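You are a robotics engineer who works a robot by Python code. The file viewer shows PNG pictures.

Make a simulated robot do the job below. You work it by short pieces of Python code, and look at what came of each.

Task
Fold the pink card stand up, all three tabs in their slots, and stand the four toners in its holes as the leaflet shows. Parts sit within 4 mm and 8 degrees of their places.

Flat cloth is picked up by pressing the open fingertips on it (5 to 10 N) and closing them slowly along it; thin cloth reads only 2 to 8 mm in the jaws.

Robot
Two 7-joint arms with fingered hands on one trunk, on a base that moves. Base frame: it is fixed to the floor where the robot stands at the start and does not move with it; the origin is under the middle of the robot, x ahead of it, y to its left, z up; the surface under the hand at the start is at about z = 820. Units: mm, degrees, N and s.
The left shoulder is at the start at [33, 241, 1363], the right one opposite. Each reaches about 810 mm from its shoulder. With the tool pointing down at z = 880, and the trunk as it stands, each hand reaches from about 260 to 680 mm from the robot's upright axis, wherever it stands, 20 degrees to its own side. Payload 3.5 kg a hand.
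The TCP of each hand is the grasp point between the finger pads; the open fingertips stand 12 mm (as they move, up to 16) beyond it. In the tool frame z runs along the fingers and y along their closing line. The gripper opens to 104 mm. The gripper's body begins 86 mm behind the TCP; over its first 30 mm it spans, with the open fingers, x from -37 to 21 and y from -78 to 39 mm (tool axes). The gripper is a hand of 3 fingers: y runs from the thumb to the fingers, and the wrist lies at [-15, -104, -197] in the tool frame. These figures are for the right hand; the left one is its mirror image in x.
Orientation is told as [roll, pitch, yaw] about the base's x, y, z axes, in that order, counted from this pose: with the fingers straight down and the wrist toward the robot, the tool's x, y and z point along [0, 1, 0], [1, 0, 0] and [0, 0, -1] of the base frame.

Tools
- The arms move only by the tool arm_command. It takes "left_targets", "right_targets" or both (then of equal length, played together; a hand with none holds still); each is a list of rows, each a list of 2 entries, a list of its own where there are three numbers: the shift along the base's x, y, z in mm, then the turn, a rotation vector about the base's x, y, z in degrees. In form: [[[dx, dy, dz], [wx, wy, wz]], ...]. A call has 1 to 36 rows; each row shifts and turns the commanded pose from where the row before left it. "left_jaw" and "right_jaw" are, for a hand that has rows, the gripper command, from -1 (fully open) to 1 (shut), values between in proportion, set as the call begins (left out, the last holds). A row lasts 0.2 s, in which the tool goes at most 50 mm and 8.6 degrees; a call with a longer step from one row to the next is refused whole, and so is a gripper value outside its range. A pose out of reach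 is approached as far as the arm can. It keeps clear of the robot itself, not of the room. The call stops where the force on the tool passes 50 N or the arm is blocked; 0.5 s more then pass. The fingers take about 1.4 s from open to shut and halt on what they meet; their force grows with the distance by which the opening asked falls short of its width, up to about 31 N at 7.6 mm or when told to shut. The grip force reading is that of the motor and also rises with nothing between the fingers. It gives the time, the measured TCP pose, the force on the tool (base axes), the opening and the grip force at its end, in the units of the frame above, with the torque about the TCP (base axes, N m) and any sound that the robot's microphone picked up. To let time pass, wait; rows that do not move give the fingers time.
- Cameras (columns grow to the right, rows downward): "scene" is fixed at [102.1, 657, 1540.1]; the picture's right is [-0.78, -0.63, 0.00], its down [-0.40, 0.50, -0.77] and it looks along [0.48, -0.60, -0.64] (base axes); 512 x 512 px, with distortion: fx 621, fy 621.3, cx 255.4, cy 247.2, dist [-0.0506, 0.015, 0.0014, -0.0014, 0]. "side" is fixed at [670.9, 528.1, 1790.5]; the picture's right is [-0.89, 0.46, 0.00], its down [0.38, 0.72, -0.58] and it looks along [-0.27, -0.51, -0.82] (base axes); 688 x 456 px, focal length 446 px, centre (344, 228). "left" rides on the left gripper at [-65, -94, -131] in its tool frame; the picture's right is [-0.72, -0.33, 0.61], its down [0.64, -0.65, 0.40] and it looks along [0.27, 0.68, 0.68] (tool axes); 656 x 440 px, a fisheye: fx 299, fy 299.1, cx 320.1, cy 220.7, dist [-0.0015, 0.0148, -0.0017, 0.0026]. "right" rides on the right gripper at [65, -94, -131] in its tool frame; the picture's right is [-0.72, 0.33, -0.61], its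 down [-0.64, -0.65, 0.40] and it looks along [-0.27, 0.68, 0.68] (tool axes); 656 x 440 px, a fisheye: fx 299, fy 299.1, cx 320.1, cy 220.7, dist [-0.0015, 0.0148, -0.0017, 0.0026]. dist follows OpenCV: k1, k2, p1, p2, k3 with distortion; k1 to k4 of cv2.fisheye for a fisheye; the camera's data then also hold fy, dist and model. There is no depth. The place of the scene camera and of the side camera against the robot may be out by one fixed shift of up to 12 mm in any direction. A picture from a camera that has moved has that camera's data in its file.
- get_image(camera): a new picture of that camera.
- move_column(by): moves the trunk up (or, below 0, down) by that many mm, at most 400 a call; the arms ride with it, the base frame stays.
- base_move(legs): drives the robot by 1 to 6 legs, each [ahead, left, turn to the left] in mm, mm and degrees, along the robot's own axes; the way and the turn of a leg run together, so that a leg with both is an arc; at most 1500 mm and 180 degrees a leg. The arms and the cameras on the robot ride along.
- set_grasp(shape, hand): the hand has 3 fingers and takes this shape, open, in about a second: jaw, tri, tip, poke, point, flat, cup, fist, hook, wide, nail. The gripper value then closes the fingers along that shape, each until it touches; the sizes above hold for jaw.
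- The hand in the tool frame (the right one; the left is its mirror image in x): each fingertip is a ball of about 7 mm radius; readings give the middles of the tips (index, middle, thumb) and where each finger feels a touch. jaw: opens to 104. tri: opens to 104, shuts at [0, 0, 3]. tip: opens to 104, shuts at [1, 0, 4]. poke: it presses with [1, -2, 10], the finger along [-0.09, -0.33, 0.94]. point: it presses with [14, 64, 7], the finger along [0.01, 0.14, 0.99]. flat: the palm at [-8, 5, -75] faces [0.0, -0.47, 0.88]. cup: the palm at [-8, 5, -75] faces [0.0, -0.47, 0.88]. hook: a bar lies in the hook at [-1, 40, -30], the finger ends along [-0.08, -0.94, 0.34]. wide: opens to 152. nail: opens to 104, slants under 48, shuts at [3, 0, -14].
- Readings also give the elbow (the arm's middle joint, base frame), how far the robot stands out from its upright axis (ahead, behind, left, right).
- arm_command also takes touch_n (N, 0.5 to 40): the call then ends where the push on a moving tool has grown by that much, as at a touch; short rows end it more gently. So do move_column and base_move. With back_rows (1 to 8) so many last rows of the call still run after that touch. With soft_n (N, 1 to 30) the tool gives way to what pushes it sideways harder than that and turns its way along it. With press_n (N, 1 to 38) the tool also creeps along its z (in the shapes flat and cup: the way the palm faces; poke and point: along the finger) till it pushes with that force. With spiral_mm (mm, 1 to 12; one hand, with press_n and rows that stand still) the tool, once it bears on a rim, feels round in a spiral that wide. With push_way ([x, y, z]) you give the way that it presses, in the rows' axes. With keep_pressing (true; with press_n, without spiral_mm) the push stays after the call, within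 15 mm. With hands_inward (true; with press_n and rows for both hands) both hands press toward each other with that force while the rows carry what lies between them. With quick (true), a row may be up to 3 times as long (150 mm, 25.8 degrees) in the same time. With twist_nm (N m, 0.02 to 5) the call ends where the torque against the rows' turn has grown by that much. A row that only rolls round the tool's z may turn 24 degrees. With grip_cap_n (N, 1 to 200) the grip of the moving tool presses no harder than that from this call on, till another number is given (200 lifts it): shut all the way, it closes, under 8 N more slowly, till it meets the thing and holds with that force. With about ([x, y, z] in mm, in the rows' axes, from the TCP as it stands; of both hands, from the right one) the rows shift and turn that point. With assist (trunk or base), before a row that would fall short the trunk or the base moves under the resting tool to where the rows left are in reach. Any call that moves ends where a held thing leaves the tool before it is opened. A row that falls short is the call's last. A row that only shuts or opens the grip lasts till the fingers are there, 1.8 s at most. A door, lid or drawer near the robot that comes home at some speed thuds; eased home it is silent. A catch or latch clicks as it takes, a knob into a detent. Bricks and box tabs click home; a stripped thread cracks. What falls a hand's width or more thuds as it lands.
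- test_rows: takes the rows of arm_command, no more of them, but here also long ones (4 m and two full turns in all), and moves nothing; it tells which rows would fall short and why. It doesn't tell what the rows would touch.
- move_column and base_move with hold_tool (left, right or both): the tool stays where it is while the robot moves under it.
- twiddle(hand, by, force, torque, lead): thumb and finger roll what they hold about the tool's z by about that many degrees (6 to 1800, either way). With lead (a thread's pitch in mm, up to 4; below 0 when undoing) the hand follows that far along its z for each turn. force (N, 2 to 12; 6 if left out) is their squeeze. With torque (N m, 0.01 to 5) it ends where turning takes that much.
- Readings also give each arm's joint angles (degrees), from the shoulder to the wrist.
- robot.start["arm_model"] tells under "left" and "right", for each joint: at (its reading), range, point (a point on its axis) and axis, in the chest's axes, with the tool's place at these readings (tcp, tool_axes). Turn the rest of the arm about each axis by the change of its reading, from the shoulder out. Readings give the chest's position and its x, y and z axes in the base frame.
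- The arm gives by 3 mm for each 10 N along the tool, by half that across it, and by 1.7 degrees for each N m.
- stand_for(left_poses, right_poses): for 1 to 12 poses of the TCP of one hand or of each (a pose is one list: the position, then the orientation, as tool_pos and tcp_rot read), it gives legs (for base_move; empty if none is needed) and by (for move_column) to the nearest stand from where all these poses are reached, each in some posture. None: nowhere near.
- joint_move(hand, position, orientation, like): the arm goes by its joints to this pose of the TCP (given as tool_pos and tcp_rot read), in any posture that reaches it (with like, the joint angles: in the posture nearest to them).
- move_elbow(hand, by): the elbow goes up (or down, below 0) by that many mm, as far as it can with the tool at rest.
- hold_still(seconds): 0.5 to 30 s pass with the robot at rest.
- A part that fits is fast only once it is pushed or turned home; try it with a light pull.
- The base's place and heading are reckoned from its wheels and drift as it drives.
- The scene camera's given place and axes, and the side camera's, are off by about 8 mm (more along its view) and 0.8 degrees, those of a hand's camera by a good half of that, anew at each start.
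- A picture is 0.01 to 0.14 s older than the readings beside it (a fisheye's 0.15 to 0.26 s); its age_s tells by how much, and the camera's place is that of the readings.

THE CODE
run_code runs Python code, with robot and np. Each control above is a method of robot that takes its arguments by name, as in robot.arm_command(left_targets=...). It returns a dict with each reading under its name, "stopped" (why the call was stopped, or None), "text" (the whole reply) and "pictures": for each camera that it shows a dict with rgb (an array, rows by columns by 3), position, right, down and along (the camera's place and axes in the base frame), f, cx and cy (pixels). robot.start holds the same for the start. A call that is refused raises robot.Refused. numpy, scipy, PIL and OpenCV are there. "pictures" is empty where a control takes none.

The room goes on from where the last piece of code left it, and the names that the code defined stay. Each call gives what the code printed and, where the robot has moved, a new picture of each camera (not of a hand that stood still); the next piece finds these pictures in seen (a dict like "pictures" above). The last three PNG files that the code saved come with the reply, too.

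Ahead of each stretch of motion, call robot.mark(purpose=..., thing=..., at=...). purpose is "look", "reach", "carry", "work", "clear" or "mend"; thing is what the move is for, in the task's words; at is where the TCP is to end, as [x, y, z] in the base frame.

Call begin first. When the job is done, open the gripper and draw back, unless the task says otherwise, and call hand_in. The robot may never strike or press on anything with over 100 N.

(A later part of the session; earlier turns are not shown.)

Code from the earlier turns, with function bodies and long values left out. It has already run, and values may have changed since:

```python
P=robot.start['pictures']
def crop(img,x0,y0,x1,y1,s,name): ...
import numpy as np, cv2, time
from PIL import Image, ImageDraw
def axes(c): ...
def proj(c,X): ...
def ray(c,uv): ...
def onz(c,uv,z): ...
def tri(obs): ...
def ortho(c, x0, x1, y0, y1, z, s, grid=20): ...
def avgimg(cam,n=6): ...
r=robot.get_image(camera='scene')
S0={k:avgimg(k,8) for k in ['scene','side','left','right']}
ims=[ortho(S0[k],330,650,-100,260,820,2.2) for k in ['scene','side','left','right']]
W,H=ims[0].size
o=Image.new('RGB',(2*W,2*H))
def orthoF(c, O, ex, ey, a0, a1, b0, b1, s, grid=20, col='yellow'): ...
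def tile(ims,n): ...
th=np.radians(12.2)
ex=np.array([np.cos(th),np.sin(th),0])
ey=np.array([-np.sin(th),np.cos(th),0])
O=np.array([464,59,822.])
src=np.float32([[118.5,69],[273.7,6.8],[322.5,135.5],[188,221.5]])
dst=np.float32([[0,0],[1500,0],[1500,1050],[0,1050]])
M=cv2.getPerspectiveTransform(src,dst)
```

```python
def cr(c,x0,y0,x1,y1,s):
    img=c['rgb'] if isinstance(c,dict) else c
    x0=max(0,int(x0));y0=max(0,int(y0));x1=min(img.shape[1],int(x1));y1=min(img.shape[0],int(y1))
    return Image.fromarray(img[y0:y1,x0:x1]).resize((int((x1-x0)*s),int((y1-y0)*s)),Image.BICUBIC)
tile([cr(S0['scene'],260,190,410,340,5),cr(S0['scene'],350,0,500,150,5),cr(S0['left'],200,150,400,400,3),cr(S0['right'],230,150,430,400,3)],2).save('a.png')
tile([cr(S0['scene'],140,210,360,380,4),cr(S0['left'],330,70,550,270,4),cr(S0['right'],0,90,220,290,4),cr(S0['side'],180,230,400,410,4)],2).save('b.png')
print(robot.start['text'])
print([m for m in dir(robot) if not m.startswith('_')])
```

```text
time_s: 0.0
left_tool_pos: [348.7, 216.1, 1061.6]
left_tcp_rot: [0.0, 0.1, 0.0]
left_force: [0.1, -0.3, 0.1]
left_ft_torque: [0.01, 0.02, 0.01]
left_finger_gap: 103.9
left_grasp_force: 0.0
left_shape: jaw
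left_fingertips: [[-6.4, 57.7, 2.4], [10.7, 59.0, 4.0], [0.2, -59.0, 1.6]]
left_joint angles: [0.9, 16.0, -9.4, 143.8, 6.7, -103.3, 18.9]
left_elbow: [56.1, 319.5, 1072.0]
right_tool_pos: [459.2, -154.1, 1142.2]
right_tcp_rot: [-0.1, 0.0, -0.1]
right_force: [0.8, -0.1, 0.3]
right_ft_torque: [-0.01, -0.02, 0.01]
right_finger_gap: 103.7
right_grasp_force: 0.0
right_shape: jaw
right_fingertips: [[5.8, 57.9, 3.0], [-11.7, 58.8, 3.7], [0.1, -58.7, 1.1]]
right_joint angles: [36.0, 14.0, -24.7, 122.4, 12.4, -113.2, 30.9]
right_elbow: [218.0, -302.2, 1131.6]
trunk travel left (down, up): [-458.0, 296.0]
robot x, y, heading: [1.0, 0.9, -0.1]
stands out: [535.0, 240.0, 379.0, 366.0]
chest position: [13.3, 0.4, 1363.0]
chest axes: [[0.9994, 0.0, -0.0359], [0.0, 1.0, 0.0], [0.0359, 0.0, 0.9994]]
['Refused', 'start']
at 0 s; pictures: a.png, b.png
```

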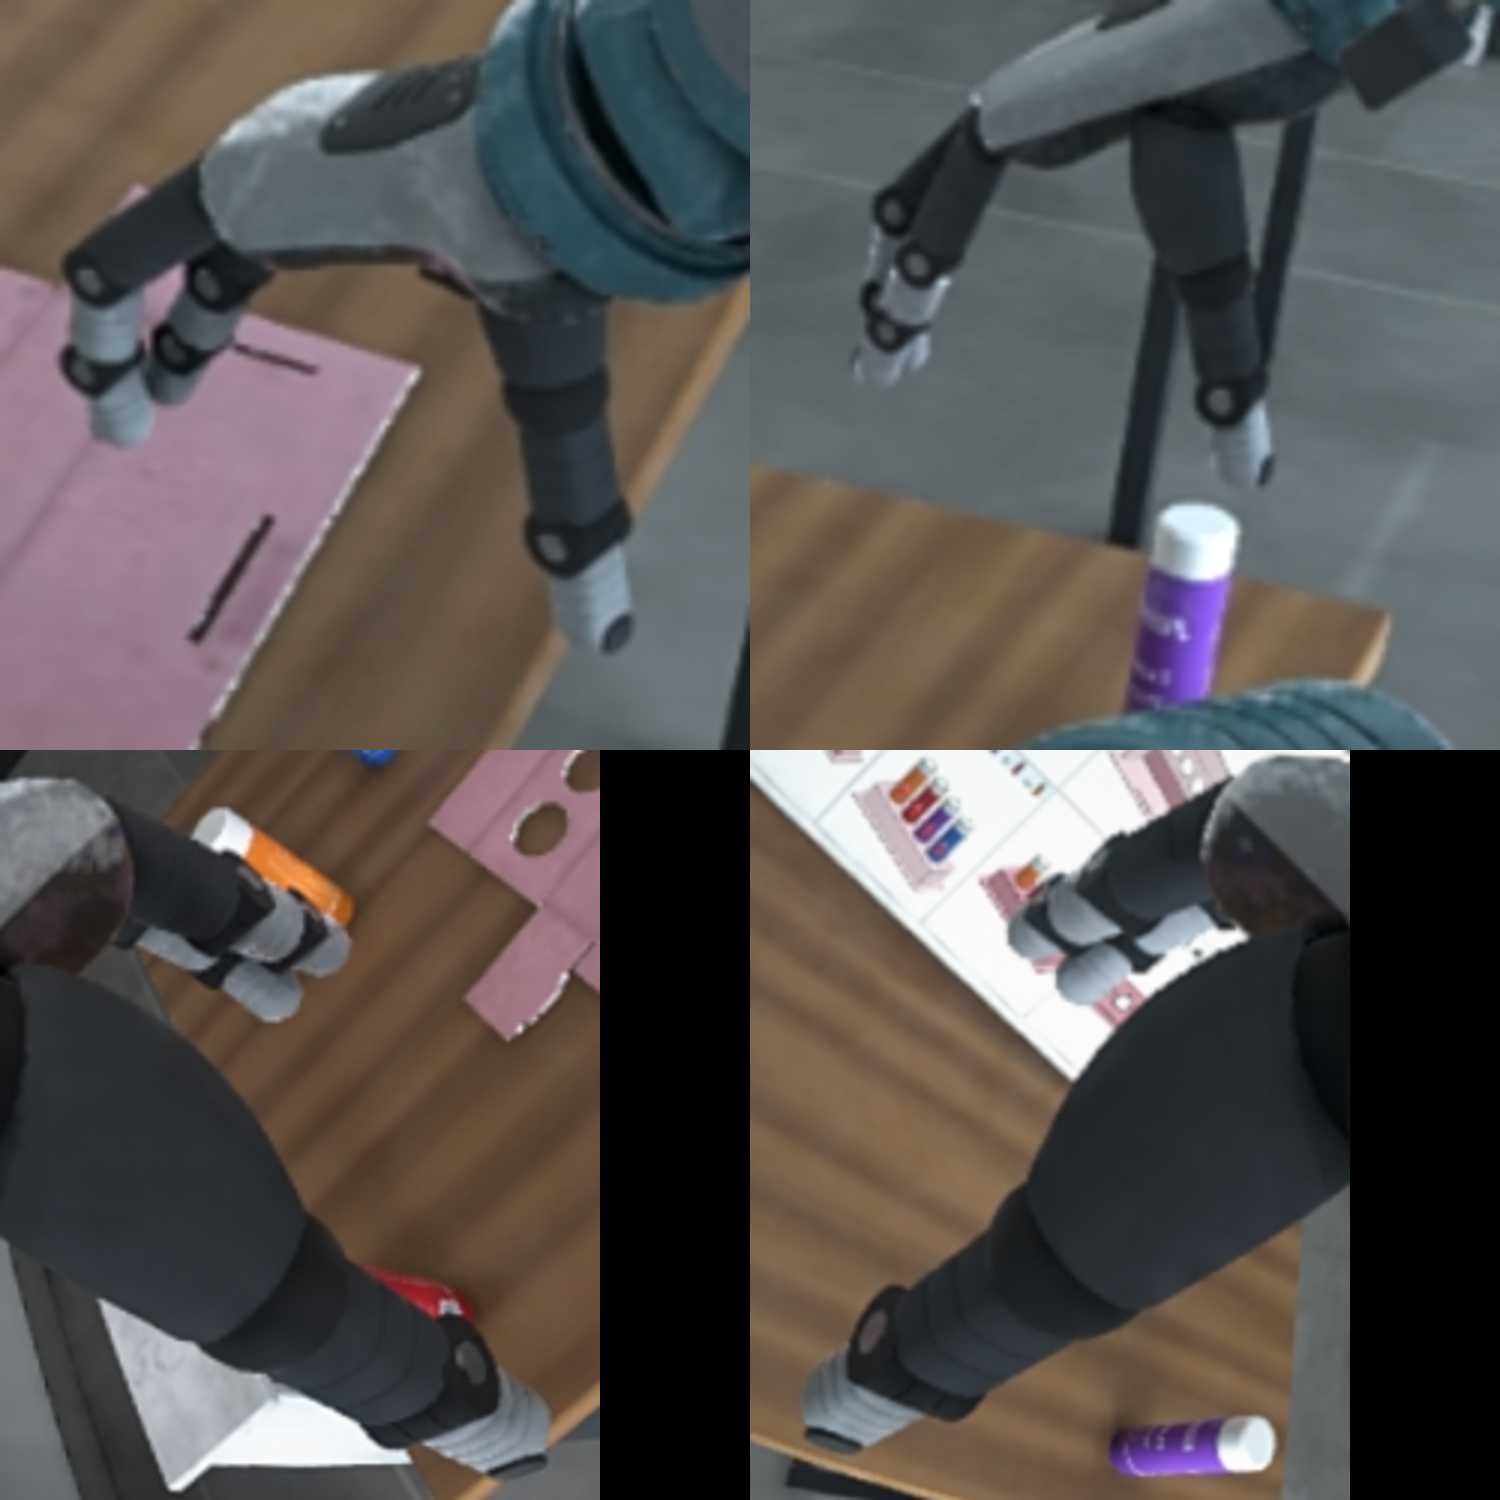

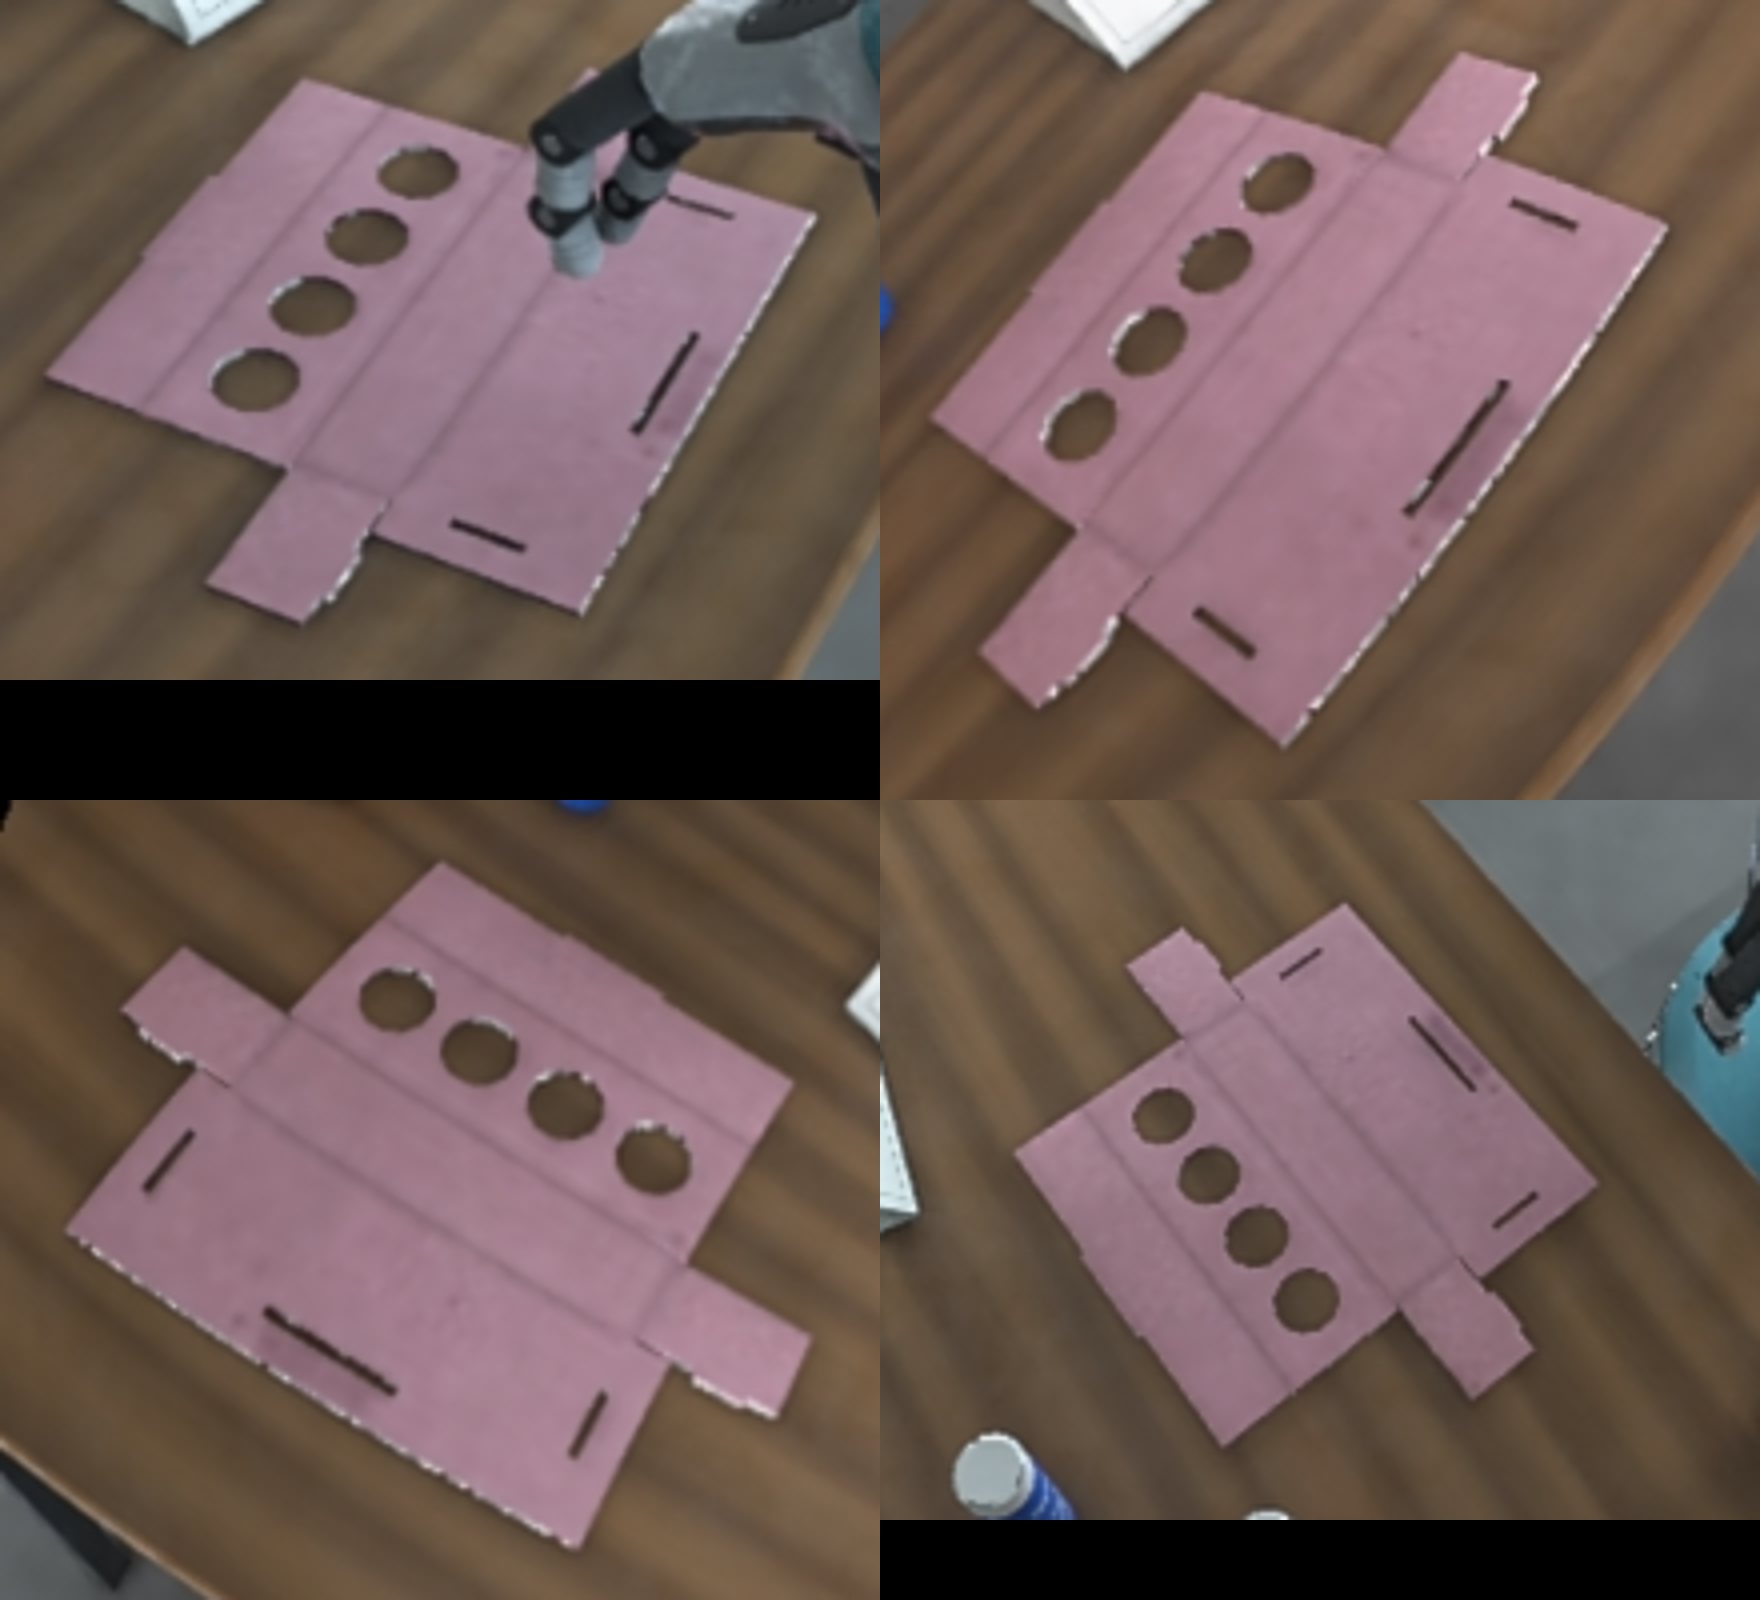

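```python
from scipy.optimize import least_squares
from scipy.spatial.transform import Rotation as Rot
from scipy.ndimage import map_coordinates, gaussian_filter1d
def samp(c,X):
    uv=proj(c,X); 
    return np.stack([map_coordinates(c['rgb'][...,i].astype(float),[uv[...,1],uv[...,0]],order=3,mode='nearest') for i in range(3)],-1)
def prof(c,O,ex,ey,axis,pos,rng,half=6):
    t=np.arange(-half,half+.01,.1); u=np.linspace(rng[0],rng[1],25)
    T,U=np.meshgrid(t+pos,u)
    X=O+(T[...,None]*ex+U[...,None]*ey if axis=='a' else T[...,None]*ey+U[...,None]*ex)
    return t+pos,samp(c,X).mean(0)
import matplotlib
```

```text
Traceback (most recent call last):
  File "code5", line 13, in <module>
    import matplotlib
ModuleNotFoundError: No module named 'matplotlib'
at 0 s; pictures: none, as the robot has not moved
```

```python
def edgepos(t,p):
    # luminance-like pinkness: blue channel step
    v=p[:,2]; g=np.abs(np.gradient(gaussian_filter1d(v,4))); i=np.argmax(g[8:-8])+8
    w=g[max(0,i-15):i+16]-0.3*g[i]; w=np.maximum(w,0); return (t[max(0,i-15):i+16]*w).sum()/w.sum()
def linepos(t,p):
    v=p.sum(1); v=v-np.polyval(np.polyfit(np.r_[t[:15],t[-15:]],np.r_[v[:15],v[-15:]],1),t); i=np.argmin(gaussian_filter1d(v,5))
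    w=np.maximum(-v+0.4*v[i],0); return (t*w).sum()/w.sum()
off={'scene':(-1,-10.5,1.003),'side':(11.5,-3.3,1.005),'left':(0.5,0.8,1.0),'right':(0,0,0.987)}
feats=[ # name, axis, pos, range, kind
 ('front_l','a',0,(50,110),'e'),('front_r','a',0,(-110,-50),'e'),
 ('slotF','a',18.5,(-20,5),'l'),
 ('cr1_l','a',87,(40,95),'l'),('cr1_r','a',87,(-40,0),'l'),
 ('cr2_l','a',132,(40,95),'l'),('cr2_r','a',132,(-85,-30),'l'),
 ('cr3_l','a',202,(40,95),'l'),('cr3_r','a',202,(-95,-40),'l'),
 ('far_l','a',247.5,(40,100),'e'),('far_r','a',247.5,(-100,-40),'e'),('tab','a',250.5,(-22,22),'e'),
 ('flapfar_l','a',132,(118,165),'e'),('flapfar_r','a',132,(-165,-118),'e'),
 ('floor_l','b',123,(10,75),'e'),('floor_r','b',-123,(10,55),'e'),
 ('slot_l','b',105,(37,57),'l'),('slot_r','b',-105,(37,57),'l'),
 ('crs_l','b',105,(94,124),'l'),('crs_r','b',-105,(94,124),'l'),
 ('end_l','b',173,(95,125),'e'),('end_r','b',-173,(95,125),'e'),
 ('top_l','b',108,(145,240),'e'),('top_r','b',-108,(145,240),'e')]
meas={}
for n,ax,pos,rng,kind in feats:
    row=[]
    for k in ['scene','side','left','right']:
        oa,ob,sc=off[k]
        p0=pos*sc+(oa if ax=='a' else ob); rr=np.array(rng)*sc+(ob if ax=='a' else oa)
        t,p=prof(S0[k],O,ex,ey,ax,p0,rr)
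        v=edgepos(t,p) if kind=='e' else linepos(t,p)
        X=O+(v*ex+rr.mean()*ey if ax=='a' else v*ey+rr.mean()*ex)
        meas[n,k]=proj(S0[k],X); row.append(v)
    print(f'{n:10s}',np.round(row,1), np.round([(row[i]-(off[k][0] if ax=="a" else off[k][1]))/off[k][2] for i,k in enumerate(['scene','side','left','right'])],1))
```

```text
front_l    [-2.1 10.8 -1.4 -2. ] [-1.1 -0.7 -1.9 -2. ]
front_r    [-2.1 10.6 -1.4 -1. ] [-1.1 -0.9 -1.9 -1. ]
slotF      [17.4 29.  18.6 17.8] [18.4 17.4 18.1 18. ]
cr1_l      [85.3 98.6 86.8 84.9] [86.  86.7 86.3 86.1]
cr1_r      [85.6 98.7 86.9 85.5] [86.3 86.8 86.4 86.6]
cr2_l      [130.6 144.1 132.3 130. ] [131.2 131.9 131.8 131.7]
cr2_r      [131.  144.1 132.5 130.6] [131.6 131.9 132.  132.3]
cr3_l      [200.  214.6 202.  198.9] [200.4 202.1 201.5 201.6]
cr3_r      [200.9 214.7 202.5 199.8] [201.3 202.2 202.  202.4]
far_l      [245.2 260.3 247.9 244.1] [245.5 247.6 247.4 247.3]
far_r      [246.  260.2 248.3 245.2] [246.3 247.5 247.8 248.4]
tab        [248.7 263.3 251.2 247.7] [248.9 250.5 250.7 251. ]
flapfar_l  [129.9 143.5 131.7 128.9] [130.5 131.3 131.2 130.6]
flapfar_r  [135.  143.1 132.  130.7] [135.6 131.  131.5 132.4]
floor_l    [113.6 121.1 124.  121.4] [123.7 123.8 123.2 123. ]
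floor_r    [-133.9 -126.3 -122.  -121.5] [-123.  -122.4 -122.8 -123.1]
slot_l     [ 95.4 102.7 105.8 103.5] [105.6 105.5 105.  104.8]
slot_r     [-115.6 -107.9 -103.8 -103.5] [-104.7 -104.1 -104.6 -104.9]
crs_l      [ 95.1 102.3 105.3 103.2] [105.3 105.1 104.5 104.6]
crs_r      [-116.5 -108.1 -103.8 -103.1] [-105.6 -104.3 -104.6 -104.5]
end_l      [163.6 170.8 173.4 170.6] [173.6 173.3 172.6 172.9]
end_r      [-179.8 -176.7 -171.6 -170.1] [-168.8 -172.5 -172.4 -172.4]
top_l      [ 99.4 105.8 109.1 107.4] [109.6 108.6 108.3 108.8]
top_r      [-117.5 -111.8 -106.7 -105.7] [-106.7 -108.  -107.5 -107.1]
at 0 s; pictures: none, as the robot has not moved
```

```python
model={'slotF':18.0,'cr1':86.5,'cr2':131.7,'cr3':201.8,'far':247.5,'tab':250.7,'flapfar':131.2,'floor':123,'slot':104.8,'crs':104.6,'end':172.6,'top':108}
def corr(c,p):
    c=dict(c); R=axes(c); c['position']=np.asarray(c['position'])+p[:3]@R
    R2=Rot.from_rotvec(np.radians(p[3:6])).as_matrix()@R
    c['right'],c['down'],c['along']=R2; return c
bad={('flapfar_r','scene'),('end_r','scene'),('crs_r','scene')}
cams=['scene','side','left','right']
def cardframe(q):
    t=np.radians(q[3]); return np.array(q[:3]),np.array([np.cos(t),np.sin(t),0]),np.array([-np.sin(t),np.cos(t),0])
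def res_start(q,cp):
    O_,ex_,ey_=cardframe(q); r=[]
    for k in cams:
        c=corr(S0[k],cp[k])
        for n,ax,pos,rng,kind in feats:
            b=n.split('_')[0]
            if b=='front' or (n,k) in bad: continue
            X=onz(c,meas[n,k],q[2])[0]-O_
            m=model[b]*(np.sign(pos) if ax=='b' else 1)
            r.append(((X@ex_ if ax=='a' else X@ey_)-m)/0.4)
    return r
def prior(cp):
    r=[]
    for k in cams:
        s=[6,6,8,.6,.6,.6] if k in('scene','side') else [2.5,2.5,3,.3,.3,.3]
        r+=list(cp[k]/np.array(s))
    return r
def f(x):
    cp={k:x[4+6*i:10+6*i] for i,k in enumerate(cams)}
    return np.r_[res_start(x[:4],cp),prior(cp),(x[2]-822.5)/5]
sol=least_squares(f,np.r_[464,59,822,12.2,np.zeros(24)]); print(np.round(sol.x[:4],2)); print(np.round(sol.x[4:].reshape(4,6),2)); print(np.std(sol.fun))
cov=np.linalg.inv(sol.jac.T@sol.jac); print(np.sqrt(np.diag(cov))[:4])
CP={k:sol.x[4+6*i:10+6*i] for i,k in enumerate(cams)}; Q=sol.x[:4]
C0={k:corr(S0[k],CP[k]) for k in cams}
tile([cr(S0['scene'],70,205,150,355,6),cr(S0['scene'],190,375,270,475,6),cr(S0['side'],185,375,305,450,6),cr(S0['side'],390,345,440,405,6),cr(S0['side'],190,110,240,170,6),cr(S0['right'],60,20,180,105,6)],3).save('a.png')
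```

```text
[465.92  60.59 819.88  12.28]
[[-0.09  3.47 -6.5   0.19  0.39 -0.37]
 [ 5.25  0.79  8.78 -0.09 -0.18  0.26]
 [ 0.37 -0.16  2.15  0.05  0.02 -0.03]
 [ 2.39 -0.89 -1.78  0.1   0.   -0.23]]
0.4406533856554303
[1.89696048 1.88775514 1.78567596 0.18097835]
at 0 s; pictures: none, as the robot has not moved
```

View /workdir/runs/start0/a.png

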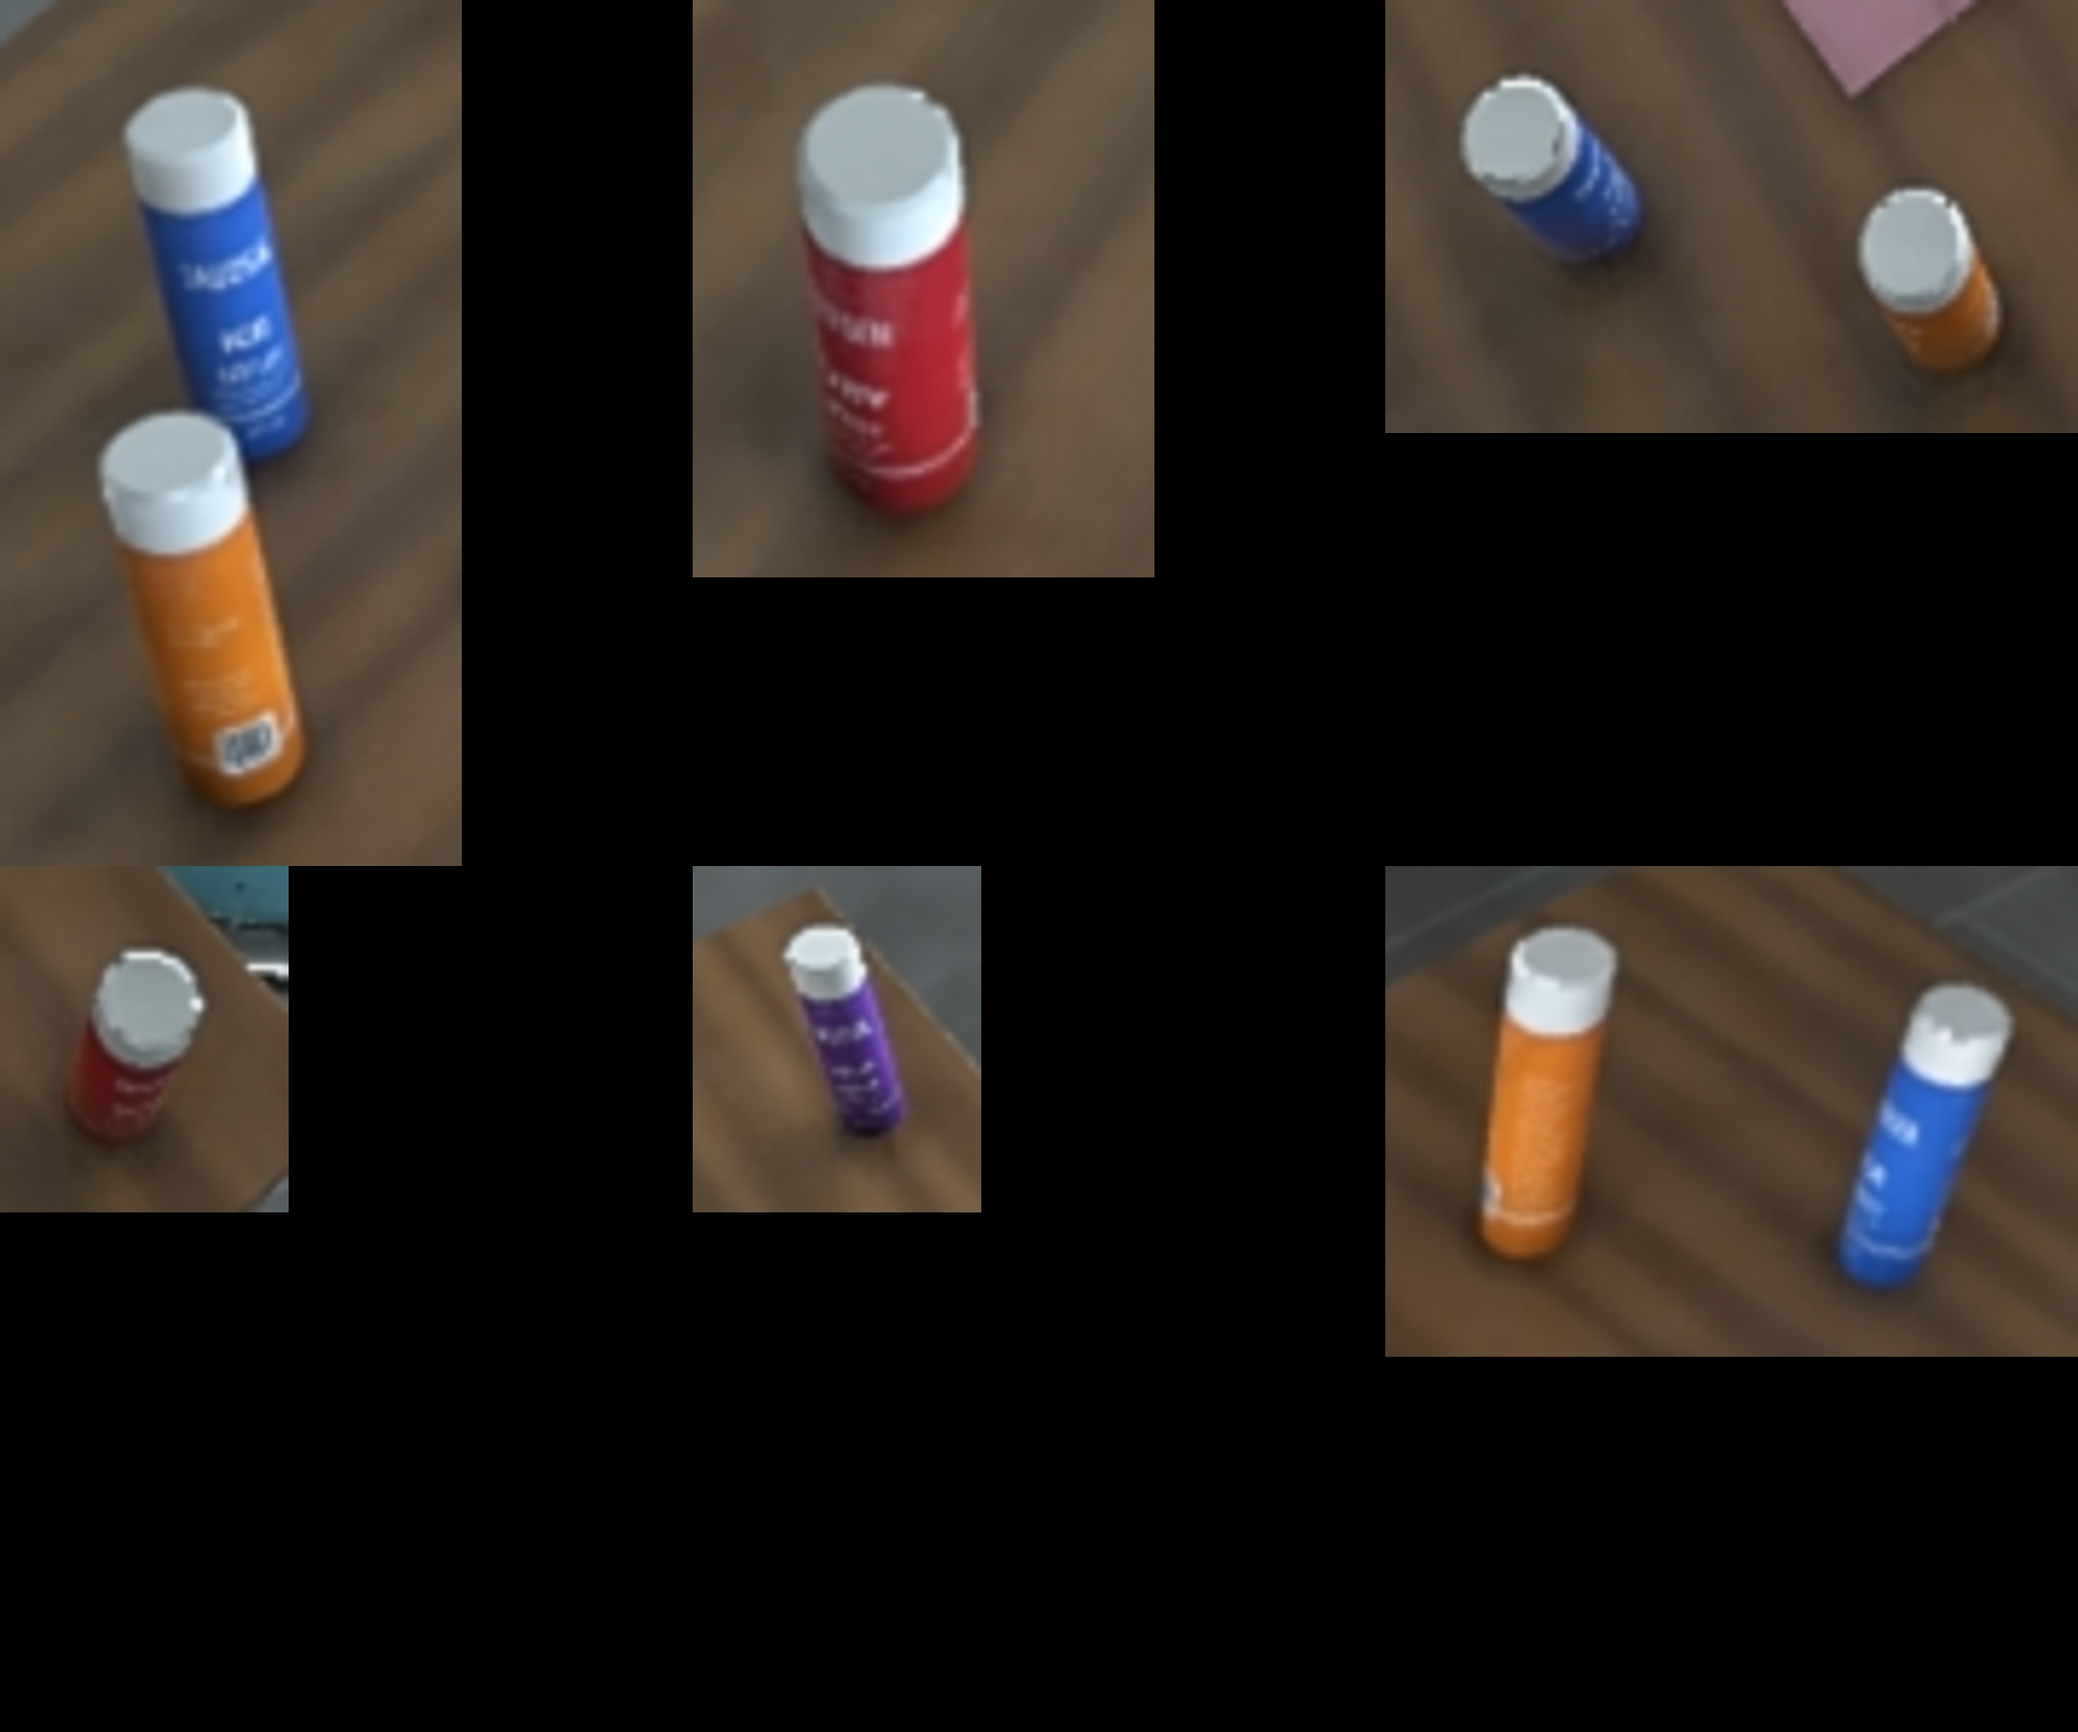

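```python
O,ex,ey=cardframe(Q); ez=np.array([0,0,1.])
def toC(X): X=np.asarray(X)-O; return np.stack([X@ex,X@ey,X@ez],-1)
def toW(a,b=None,h=None):
    if b is None: a,b,h=a
    return O+a*ex+b*ey+h*ez
T={}
for n,obs in {'blue':[('scene',(101.6,226.1)),('side',(206.8,398.2)),('right',(159.4,44.9))],'orange':[('scene',(98.6,283.2)),('side',(276,417.9)),('right',(90.9,34.9))],
  'red':[('scene',(221.4,399.5)),('side',(415.4,368.2))],'purple':[('scene',(439.1,104.9)),('side',(212.1,123.7)),('right',(401,382))],
  'leafTL':[('scene',(118.5,69)),('side',(58.5,308.5)),('right',(315.5,33))],'leafBL':[('scene',(188,221.5)),('side',(189,332.5)),('right',(211.5,141))],'leafTR':[('scene',(273.7,6.8)),('side',(44.5,149))],'leafBR':[('scene',(322.5,135.5)),('side',(154.5,200.5))]}.items():
    X,r=tri([(C0[k],np.array(uv)) for k,uv in obs]); T[n]=X; print(n,np.round(X,1),np.round(toC(X),1),r)
for k,uv in [('side',(452,386)),('side',(211,114)),('side',(11,204))]:
    X=onz(C0[k],uv,818)[0]; print(np.round(X),np.round(toC(X)))
```

```text
blue [782.  215.5 930.4] [341.8  84.2 110.6] [array([-0.3,  0.2]), array([ 0.1, -0.3]), array([ 0.2, -0. ])]
orange [682.8 305.5 930.7] [264.  193.2 110.8] [array([-0.5,  0.1]), array([-0.4, -0.4]), array([-0.5,  0.2])]
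red [411.4 346.6 932.2] [  7.5 291.  112.3] [array([ 0., -0.]), array([0., 0.])]
purple [ 543.7 -500.9  930.2] [ -43.4 -565.2  110.3] [array([ 0.7, -0.5]), array([-0.5, -0.5]), array([-1.7, -0.4])]
leafTL [ 940.4   10.9 1080.1] [ 453.1 -149.4  260.3] [array([-0.4,  0.2]), array([ 0.4, -0.1]), array([0.4, 0. ])]
leafBL [789.8  19.4 819.3] [ 307.7 -109.1   -0.6] [array([ 0. , -1.1]), array([0.3, 0.7]), array([-0.2,  0.6])]
leafTR [ 917.5 -409.3 1079.4] [ 341.3 -555.1  259.5] [array([-0.3,  0.3]), array([ 0. , -0.4])]
leafBR [ 765.5 -399.7  821.6] [ 194.9 -513.4    1.8] [array([ 0.1, -0.1]), array([-0. ,  0.1])]
[329. 390. 818.] [-64. 351.  -2.]
[ 516. -679.  818.] [-108. -734.   -2.]
[1118. -571.  818.] [ 503. -756.   -2.]
at 0 s; pictures: none, as the robot has not moved
```

```python
AM=robot.start['arm_model']
R0=np.array([[0,1,0],[1,0,0],[0,0,-1.]]).T  # columns = tool axes
def rpy2R(r): return Rot.from_euler('xyz',r,degrees=True).as_matrix()@R0
def R2rpy(R): return Rot.from_matrix(R@R0.T).as_euler('xyz',degrees=True)
ST=dict(robot.start)
def fk(h,q,chest=None,pts=False):
    m=AM[h]; R=np.eye(3); t=np.zeros(3); Ps=[]
    for i in range(7):
        ax=np.array(m['axis'][i]); ax=ax/np.linalg.norm(ax); p=np.array(m['point'][i])
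        Ps.append(R@p+t)
        Ri=Rot.from_rotvec(ax*np.radians(q[i]-m['at'][i])).as_matrix()
        t=R@(p-Ri@p)+t; R=R@Ri
    cp=np.array(ST['chest position'] if chest is None else chest); CA=np.array(ST['chest axes']).T
    pos=CA@(R@np.array(m['tcp'])+t)+cp; Rt=CA@R@np.array(m['tool_axes']).T
    if pts: return pos,Rt,[CA@p+cp for p in Ps]
    return pos,Rt
def ik(h,pos,R,q0=None,chest=None,w=0.02):
    rg=np.array(AM[h]['range']); q0=np.array(ST[h+'_joint angles'] if q0 is None else q0,float); q0=np.clip(q0,rg[:,0]+.5,rg[:,1]-.5)
    def f(q):
        p,Rt=fk(h,q,chest); return np.r_[p-pos,np.degrees(Rot.from_matrix(Rt@R.T).as_rotvec())*3,(q-q0)*w]
    s=least_squares(f,q0,bounds=(rg[:,0],rg[:,1]),max_nfev=60)
    return s.x,np.linalg.norm(s.fun[:6])
print(fk('left',ST['left_joint angles']),fk('right',ST['right_joint angles']))
def Rc(yaw=0,ta=0,tb=0):
    # orientation in card frame: yaw about up, then tilt about card a, then about card b
    return Rot.from_rotvec(ey*np.radians(tb)).as_matrix()@Rot.from_rotvec(ex*np.radians(ta)).as_matrix()@rpy2R([0,0,Q[3]+yaw])
tests=[('right',(110,-163,8),Rc(0)),('left',(110,163,8),Rc(0)),('right',(110,-90,65),Rc(0,-30)),('right',(110,-90,65),Rc(0,30)),('left',(110,90,65),Rc(0,30)),('left',(110,90,65),Rc(0,-30)),
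 ('right',(115,-105,50),Rc(90,0,45)),('right',(40,-105,30),Rc(90,0,-45)),('left',(115,105,50),Rc(-90,0,45)),('left',(40,105,30),Rc(-90,0,-45)),
 ('right',(86,0,150),Rc(0)),('left',(342,84,95),Rc(0,0,-25)),('left',(264,193,95),Rc(0,0,-25)),('right',(-43,-565,95),Rc(-30,0,-25))]
for dz in [0,-100,-180]:
    ch=np.array(ST['chest position'])+[0,0,dz]; print('dz',dz)
    for h,p,R in tests:
        q,e=ik(h,toW(p),R,[30,20,-20,90,10,-50,20],ch); print(h,p,np.round(R2rpy(R)),np.round(q),round(e,1))
```

```text
(array([ 348.91492413,  217.64661363, 1060.62680537]), array([[ 7.11983638e-05,  1.00003583e+00, -1.11349668e-03],
       [ 9.99999970e-01, -7.49990829e-05, -2.70028920e-04],
       [-2.73502782e-04, -1.11348646e-03, -1.00003579e+00]])) (array([ 459.4482466 , -154.58993063, 1140.90511447]), array([[ 3.65127762e-04,  1.00008519e+00, -1.07203536e-03],
       [ 1.00000022e+00, -3.75513455e-04, -8.75814374e-05],
       [-6.27331101e-05, -1.07179261e-03, -1.00008505e+00]]))
dz 0
right (110, -163, 8) [ 0.  0. 12.] [ 52.  -8. -46.  11.  22. -21.  17.] 12.3
left (110, 163, 8) [ 0.  0. 12.] [ 23.  11. -20.  64.  -3. -49.  34.] 0.0
right (110, -90, 65) [-30.   0.  12.] [ 55. -23. -70.  12.  -6. -47.  48.] 18.7
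right (110, -90, 65) [30.  0. 12.] [ 52. -10.  -2.  13.  42. -33. -25.] 0.8
left (110, 90, 65) [30.  0. 12.] [ 41.  -4. -41.  45. -25. -74.  46.] 0.0
left (110, 90, 65) [-30.   0.  12.] [ 21.  12. -14.  71.  28. -42.  26.] 0.0
right (115, -105, 50) [ 45.   0. 102.] [ 63.  -6. -52.  11.  83. -67. -78.] 155.7
right (40, -105, 30) [-45.   0. 102.] [  25.    5.  -29.   57.   68.  -40. -128.] 0.1
left (115, 105, 50) [-45.   0. -78.] [ 59.  10. -38.  11.  81. -75. -74.] 100.5
left (40, 105, 30) [ 45.  -0. -78.] [ 27.  38. -67.  83.  -2. -13.  -9.] 0.0
right (86, 0, 150) [ 0.  0. 12.] [ 44. -16. -41.  55.  -3. -65.  33.] 0.0
left (342, 84, 95) [ -0. -25.  12.] [ 57.  -3.  -8.  11. -72. -12.  85.] 69.0
left (264, 193, 95) [ -0. -25.  12.] [ 41.   7.  -7.  37. -26. -17.  40.] 0.1
right (-43, -565, 95) [ 13. -21. -20.] [ 17.  46. -22.  63.  41. -11.  26.] 0.0
dz -100
right (110, -163, 8) [ 0.  0. 12.] [ 43.  -2. -30.  52.   9. -54.  15.] 0.0
left (110, 163, 8) [ 0.  0. 12.] [ 23.  15. -19.  85.   2. -69.  32.] 0.0
right (110, -90, 65) [-30.   0.  12.] [ 53. -19. -46.  39. -19. -70.  30.] 0.0
right (110, -90, 65) [30.  0. 12.] [ 42.  -2. -20.  57.  35. -55.  10.] 0.0
left (110, 90, 65) [30.  0. 12.] [ 41.  -0. -38.  69. -23. -91.  33.] 0.0
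left (110, 90, 65) [-30.   0.  12.] [ 22.  14. -12.  90.  25. -61.  34.] 0.0
right (115, -105, 50) [ 45.   0. 102.] [ 71.  -6. -53.  11.  87. -78. -73.] 132.8
right (40, -105, 30) [-45.   0. 102.] [ 34.  22. -50.  82.  63. -38. -90.] 0.1
left (115, 105, 50) [-45.   0. -78.] [ 67.  11. -40.  11.  85. -87. -68.] 74.9
left (40, 105, 30) [ 45.  -0. -78.] [ 30.  47. -63. 105.  16. -28. -21.] 0.0
right (86, 0, 150) [ 0.  0. 12.] [ 50. -14. -41.  68.   3. -81.  33.] 0.0
left (342, 84, 95) [ -0. -25.  12.] [ 66.  -2. -21.  11. -36. -18.  62.] 27.2
left (264, 193, 95) [ -0. -25.  12.] [ 38.  14. -15.  65.  -7. -40.  31.] 0.0
right (-43, -565, 95) [ 13. -21. -20.] [ 10.  42.   4.  83.  40. -36.  15.] 0.0
dz -180
right (110, -163, 8) [ 0.  0. 12.] [ 46.   1. -30.  66.  12. -69.  16.] 0.0
left (110, 163, 8) [ 0.  0. 12.] [ 28.  17. -19.  96.   6. -83.  31.] 0.0
right (110, -90, 65) [-30.   0.  12.] [ 57. -15. -48.  54. -12. -84.  24.] 0.0
right (110, -90, 65) [30.  0. 12.] [ 45.  -1. -20.  69.  33. -68.  18.] 0.0
left (110, 90, 65) [30.  0. 12.] [  46.    1.  -38.   79.  -20. -103.   27.] 0.0
left (110, 90, 65) [-30.   0.  12.] [ 27.  15. -10. 100.  26. -75.  38.] 0.0
right (115, -105, 50) [ 45.   0. 102.] [ 77.  -6. -52.  11.  89. -86. -69.] 120.6
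right (40, -105, 30) [-45.   0. 102.] [ 39.  26. -50.  94.  58. -46. -76.] 0.0
left (115, 105, 50) [-45.   0. -78.] [ 74.  12. -45.  11.  91. -96. -63.] 60.1
left (40, 105, 30) [ 45.  -0. -78.] [ 31.  50. -53. 117.  28. -41. -29.] 0.0
right (86, 0, 150) [ 0.  0. 12.] [ 62. -12. -45.  72.  14. -90.  37.] 0.0
left (342, 84, 95) [ -0. -25.  12.] [ 74.  -2. -24.  12. -18. -26.  46.] 5.4
left (264, 193, 95) [ -0. -25.  12.] [ 41.  17. -16.  76.  -1. -54.  28.] 0.0
right (-43, -565, 95) [ 13. -21. -20.] [ 14.  41.  12.  93.  39. -52.  14.] 0.0
at 0 s; pictures: none, as the robot has not moved
```

```python
def ik_stand(h,p,R,a0,b0,dz,q0=[30,20,-20,90,10,-50,20]):
    # robot axis at card (a0,b0), heading along a : express target in a robot-at-origin frame
    Rz=Rot.from_euler('z',-Q[3],degrees=True).as_matrix()
    pos=np.array([p[0]-a0,p[1]-b0,p[2]+O[2]])
    return ik(h,pos,Rz@R,q0,np.array(ST['chest position'])+[0,0,dz])
tests=[('right',(110,-163,8),Rc(0)),('left',(110,163,8),Rc(0)),('right',(110,-90,65),Rc(0,30)),('left',(60,60,8),Rc(0)),
 ('right',(120,-105,55),Rc(90)),('right',(30,-105,33),Rc(90)),('left',(120,105,55),Rc(-90)),('left',(30,105,33),Rc(-90)),('right',(115,-105,50),Rc(90,0,25)),('right',(40,-105,30),Rc(90,0,-65)),
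 ('right',(86,0,150),Rc(0)),('right',(18,0,30),Rc(0,0,-60)),('right',(230,0,8),Rc(0)),('left',(342,84,95),Rc(0,0,-25)),('left',(264,193,95),Rc(0,0,-25)),('left',(7,291,95),Rc(0,0,-25)),('left',(52,24,150),Rc(0,0,-25)),('right',(-43,-565,95),Rc(-30,0,-25))]
for a0,dz in [(-370,-80),(-340,0),(-340,-60),(-310,0)]:
    print(a0,dz)
    for h,p,R in tests:
        q,e=ik_stand(h,p,R,a0,0,dz); print('  ',h,p,np.round(q),round(e,1))
```

```text
-370 -80
   right (110, -163, 8) [ 15.  14. -26.  96.   1. -68.  29.] 0.0
   left (110, 163, 8) [ 15.  13. -26.  96.   0. -68.  29.] 0.0
   right (110, -90, 65) [ 13.  13. -20. 100.  26. -61.  32.] 0.0
   left (60, 60, 8) [ 10.   2. -35.  98. -15. -74.  37.] 0.0
   right (120, -105, 55) [ 40.  11. -26.  66.  59. -85. -71.] 0.0
   right (30, -105, 33) [ 26.  23. -34.  91.  64. -79. -59.] 0.0
   left (120, 105, 55) [ 40.  11. -26.  66.  59. -85. -71.] 0.0
   left (30, 105, 33) [ 26.  23. -34.  91.  63. -79. -59.] 0.0
   right (115, -105, 50) [ 64.  -0. -27.  11.  64. -89. -82.] 10.3
   right (40, -105, 30) [  5.  38. -51. 106. -31. -13. -15.] 0.0
   right (86, 0, 150) [ 28.  -7. -39. 103. -13. -98.  36.] 0.0
   right (18, 0, 30) [ 16.   8. -85.  74. -85. -82. 114.] 0.0
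   right (230, 0, 8) [ 50. -16. -33.  31. -10. -48.  42.] 0.1
   left (342, 84, 95) [ 52.  -7. -27.  35. -25. -29.  47.] 0.0
   left (264, 193, 95) [ 28.  10. -20.  79.  -6. -42.  27.] 0.0
   left (7, 291, 95) [-27.  23.   3. 131.   4. -41.  20.] 0.0
   left (52, 24, 150) [  4.  -1. -44. 120. -39. -73.  39.] 0.0
   right (-43, -565, 95) [-30.  26.  42. 108.  47. -36.   5.] 0.0
-340 0
   right (110, -163, 8) [  8.  11. -26.  86.  -5. -54.  31.] 0.0
   left (110, 163, 8) [  8.  11. -26.  86.  -5. -54.  31.] 0.0
   right (110, -90, 65) [  7.  13. -22.  92.  26. -46.  28.] 0.0
   left (60, 60, 8) [  4.   1. -34.  88. -22. -59.  41.] 0.0
   right (120, -105, 55) [ 33.  10. -27.  61.  58. -76. -78.] 0.0
   right (30, -105, 33) [ 19.  22. -36.  83.  62. -69. -67.] 0.0
   left (120, 105, 55) [ 33.  10. -27.  61.  58. -76. -78.] 0.0
   left (30, 105, 33) [ 19.  22. -36.  83.  61. -69. -67.] 0.0
   right (115, -105, 50) [ 56.  -0. -32.  11.  68. -81. -87.] 16.7
   right (40, -105, 30) [ -8.  24. -37.  90. -33.   5. -29.] 0.0
   right (86, 0, 150) [ 16.  -5. -41. 101. -18. -86.  39.] 0.0
   right (18, 0, 30) [ 15.  -3. -95.  43. -82. -89. 134.] 0.1
   right (230, 0, 8) [ 50. -18. -47.  11.  -8. -31.  57.] 8.2
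   left (342, 84, 95) [ 53.  -9. -44.  16. -46. -20.  87.] 0.4
   left (264, 193, 95) [ 20.   6. -16.  72. -13. -29.  27.] 0.0
   left (7, 291, 95) [-32.  17.   2. 118.  -1. -23.  18.] 0.0
   left (52, 24, 150) [ -5.   2. -45. 112. -48. -60.  50.] 0.0
   right (-43, -565, 95) [-41.  36.  25.  96.  32.  -9.  31.] 0.0
-340 -60
   right (110, -163, 8) [  9.  14. -26.  99.  -2. -66.  30.] 0.0
   left (110, 163, 8) [  9.  14. -26.  99.  -2. -66.  30.] 0.0
   right (110, -90, 65) [  8.  14. -21. 104.  24. -58.  32.] 0.0
   left (60, 60, 8) [  5.   3. -36. 100. -18. -71.  38.] 0.0
   right (120, -105, 55) [ 34.  15. -29.  74.  61. -82. -68.] 0.0
   right (30, -105, 33) [ 22.  26. -37.  95.  63. -74. -58.] 0.0
   left (120, 105, 55) [ 34.  15. -29.  74.  61. -82. -68.] 0.0
   left (30, 105, 33) [ 22.  26. -37.  95.  63. -74. -57.] 0.0
   right (115, -105, 50) [ 55.  -2.  -8.  21.  45. -95. -81.] 0.2
   right (40, -105, 30) [ -4.  35. -45. 106. -36.  -9. -17.] 0.0
   right (86, 0, 150) [ 21.  -6. -41. 107. -16. -97.  37.] 0.0
   right (18, 0, 30) [ 11.   7. -84.  70. -90. -83. 117.] 0.2
   right (230, 0, 8) [ 41. -12. -36.  43. -11. -53.  43.] 0.0
   left (342, 84, 95) [ 42.  -6. -25.  48. -26. -33.  44.] 0.0
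   left (264, 193, 95) [ 22.  11. -19.  84.  -8. -41.  28.] 0.0
   left (7, 291, 95) [-34.  20.   4. 131.   2. -34.  19.] 0.0
   left (52, 24, 150) [ -2.   1. -46. 121. -44. -71.  42.] 0.0
   right (-43, -565, 95) [-39.  27.  40. 107.  51. -27.   6.] 0.0
-310 0
   right (110, -163, 8) [  3.  12. -26.  92.  -7. -55.  32.] 0.0
   left (110, 163, 8) [  3.  12. -26.  92.  -7. -55.  32.] 0.0
   right (110, -90, 65) [  1.  15. -22.  98.  24. -46.  30.] 0.0
   left (60, 60, 8) [ -1.   2. -35.  93. -24. -60.  42.] 0.0
   right (120, -105, 55) [ 28.  15. -30.  71.  60. -75. -73.] 0.0
   right (30, -105, 33) [ 16.  26. -40.  91.  62. -66. -63.] 0.0
   left (120, 105, 55) [ 28.  15. -31.  71.  60. -75. -73.] 0.0
   left (30, 105, 33) [ 16.  26. -40.  90.  62. -66. -63.] 0.0
   right (115, -105, 50) [ 53.  -2.  -5.  13.  42. -86. -88.] 1.3
   right (40, -105, 30) [-14.  24. -34.  93. -34.   5. -32.] 0.0
   right (86, 0, 150) [ 12.  -4. -43. 106. -21. -88.  39.] 0.0
   right (18, 0, 30) [ 13.  -2. -96.  46. -83. -92. 132.] 0.1
   right (230, 0, 8) [ 37. -14. -35.  35. -19. -43.  49.] 0.0
   left (342, 84, 95) [ 37.  -6. -25.  44. -39. -27.  55.] 0.1
   left (264, 193, 95) [ 14.   7. -16.  80. -14. -32.  28.] 0.0
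   left (7, 291, 95) [-38.  16.   3. 121.  -0. -19.  17.] 0.0
   left (52, 24, 150) [ -9.   4. -48. 115. -52. -62.  52.] 0.0
   right (-43, -565, 95) [-47.  36.  27.  97.  31.  -5.  34.] 0.0
at 0 s; pictures: none, as the robot has not moved
```

```python
LOG=[]
def upd(r,show=True,hands=('left','right')):
    global ST
    ST={**ST,**{k:v for k,v in r.items() if k not in('pictures',)}}; LOG.append({k:v for k,v in r.items() if k!='pictures'})
    if show:
        print('t',r.get('time_s'),'stopped:',r.get('stopped'))
        for h in hands:
            if h+'_tool_pos' in r:
                print(' ',h,'C',np.round(toC(r[h+'_tool_pos']),1),'rot',r[h+'_tcp_rot'],'F',np.round(np.array(r[h+'_force'])@np.array([ex,ey,ez]).T,1),'gap',r[h+'_finger_gap'],'grip',r[h+'_grasp_force'],'tips',r[h+'_fingertips'])
        known=set(robot.start.keys())
        for k in r:
            if k not in known: print('  ',k,':',r[k])
    return r
def pose(h): return np.array(ST[h+'_tool_pos'],float),rpy2R(ST[h+'_tcp_rot'])
tgt=toW(-340,0,0); d=tgt[:2]-np.array([1.0,0.9]); turn=Q[3]+0.1
a=np.radians(-turn/2+0.1); v=np.array([[np.cos(a),-np.sin(a)],[np.sin(a),np.cos(a)]])@d/np.sinc(turn/360)
robot.mark(purpose='reach',thing='pink card stand',at=[float(x) for x in toW(110,-163,8)])
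r=upd(robot.base_move(legs=[[float(v[0]),float(v[1]),float(turn)]])); print(r['robot x, y, heading'])
r=upd(robot.move_column(by=-60)); print(r['text'])
```

```text
t 1.8 stopped: None
  left C [  4.9 217.6 240.9] rot [0.0, 0.1, 12.3] F [0.1 0.2 0.1] gap 103.9 grip 0.0 tips [[-6.4, 57.7, 2.4], [10.7, 59.0, 4.0], [0.2, -59.0, 1.6]]
  right C [ 114.4 -153.9  323. ] rot [0.0, 0.1, 12.4] F [ 0.2 -0.1 -0.3] gap 103.7 grip 0.1 tips [[5.8, 57.9, 3.0], [-11.7, 58.8, 3.7], [0.1, -58.7, 1.1]]
[128.4, -8.3, 12.3]
t 3.1 stopped: None
  left C [  7.  217.7 175. ] rot [0.0, 1.4, 12.3] F [-0.3  0.1  0.1] gap 103.9 grip 0.1 tips [[-6.4, 57.7, 2.4], [10.7, 59.0, 4.0], [0.2, -59.0, 1.6]]
  right C [ 116.3 -154.9  264.2] rot [0.0, 0.0, 12.4] F [-0.  -0.6  0.2] gap 103.7 grip 0.2 tips [[5.8, 57.9, 3.0], [-11.7, 58.8, 3.7], [0.1, -58.7, 1.1]]
time_s: 3.1
left_tool_pos: [426.5, 274.8, 994.9]
left_tcp_rot: [0.0, 1.4, 12.3]
left_force: [-0.3, 0.0, 0.1]
left_ft_torque: [0.02, -0.04, -0.01]
left_finger_gap: 103.9
left_grasp_force: 0.1
left_shape: jaw
left_fingertips: [[-6.4, 57.7, 2.4], [10.7, 59.0, 4.0], [0.2, -59.0, 1.6]]
left_joint angles: [1.1, 15.9, -9.2, 143.8, 6.8, -103.4, 18.8]
left_elbow: [119.7, 308.7, 1012.4]
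right_tool_pos: [612.5, -66.0, 1084.1]
right_tcp_rot: [0.0, 0.0, 12.4]
right_force: [0.1, -0.6, 0.2]
right_ft_torque: [-0.01, -0.01, -0.02]
right_finger_gap: 103.7
right_grasp_force: 0.2
right_shape: jaw
right_fingertips: [[5.8, 57.9, 3.0], [-11.7, 58.8, 3.7], [0.1, -58.7, 1.1]]
right_joint angles: [35.2, 11.0, -22.3, 124.7, 8.9, -115.2, 27.3]
right_elbow: [407.1, -248.9, 1063.6]
trunk travel left (down, up): [-398.0, 356.0]
robot x, y, heading: [128.7, -8.3, 12.3]
stands out: [534.0, 240.0, 378.0, 349.0]
chest position: [152.4, -8.2, 1304.2]
chest axes: [[0.9751, 0.2131, -0.0614], [-0.2135, 0.977, 0.0], [0.06, 0.0131, 0.9981]]
at 3 s; pictures: scene, right, left, side
```

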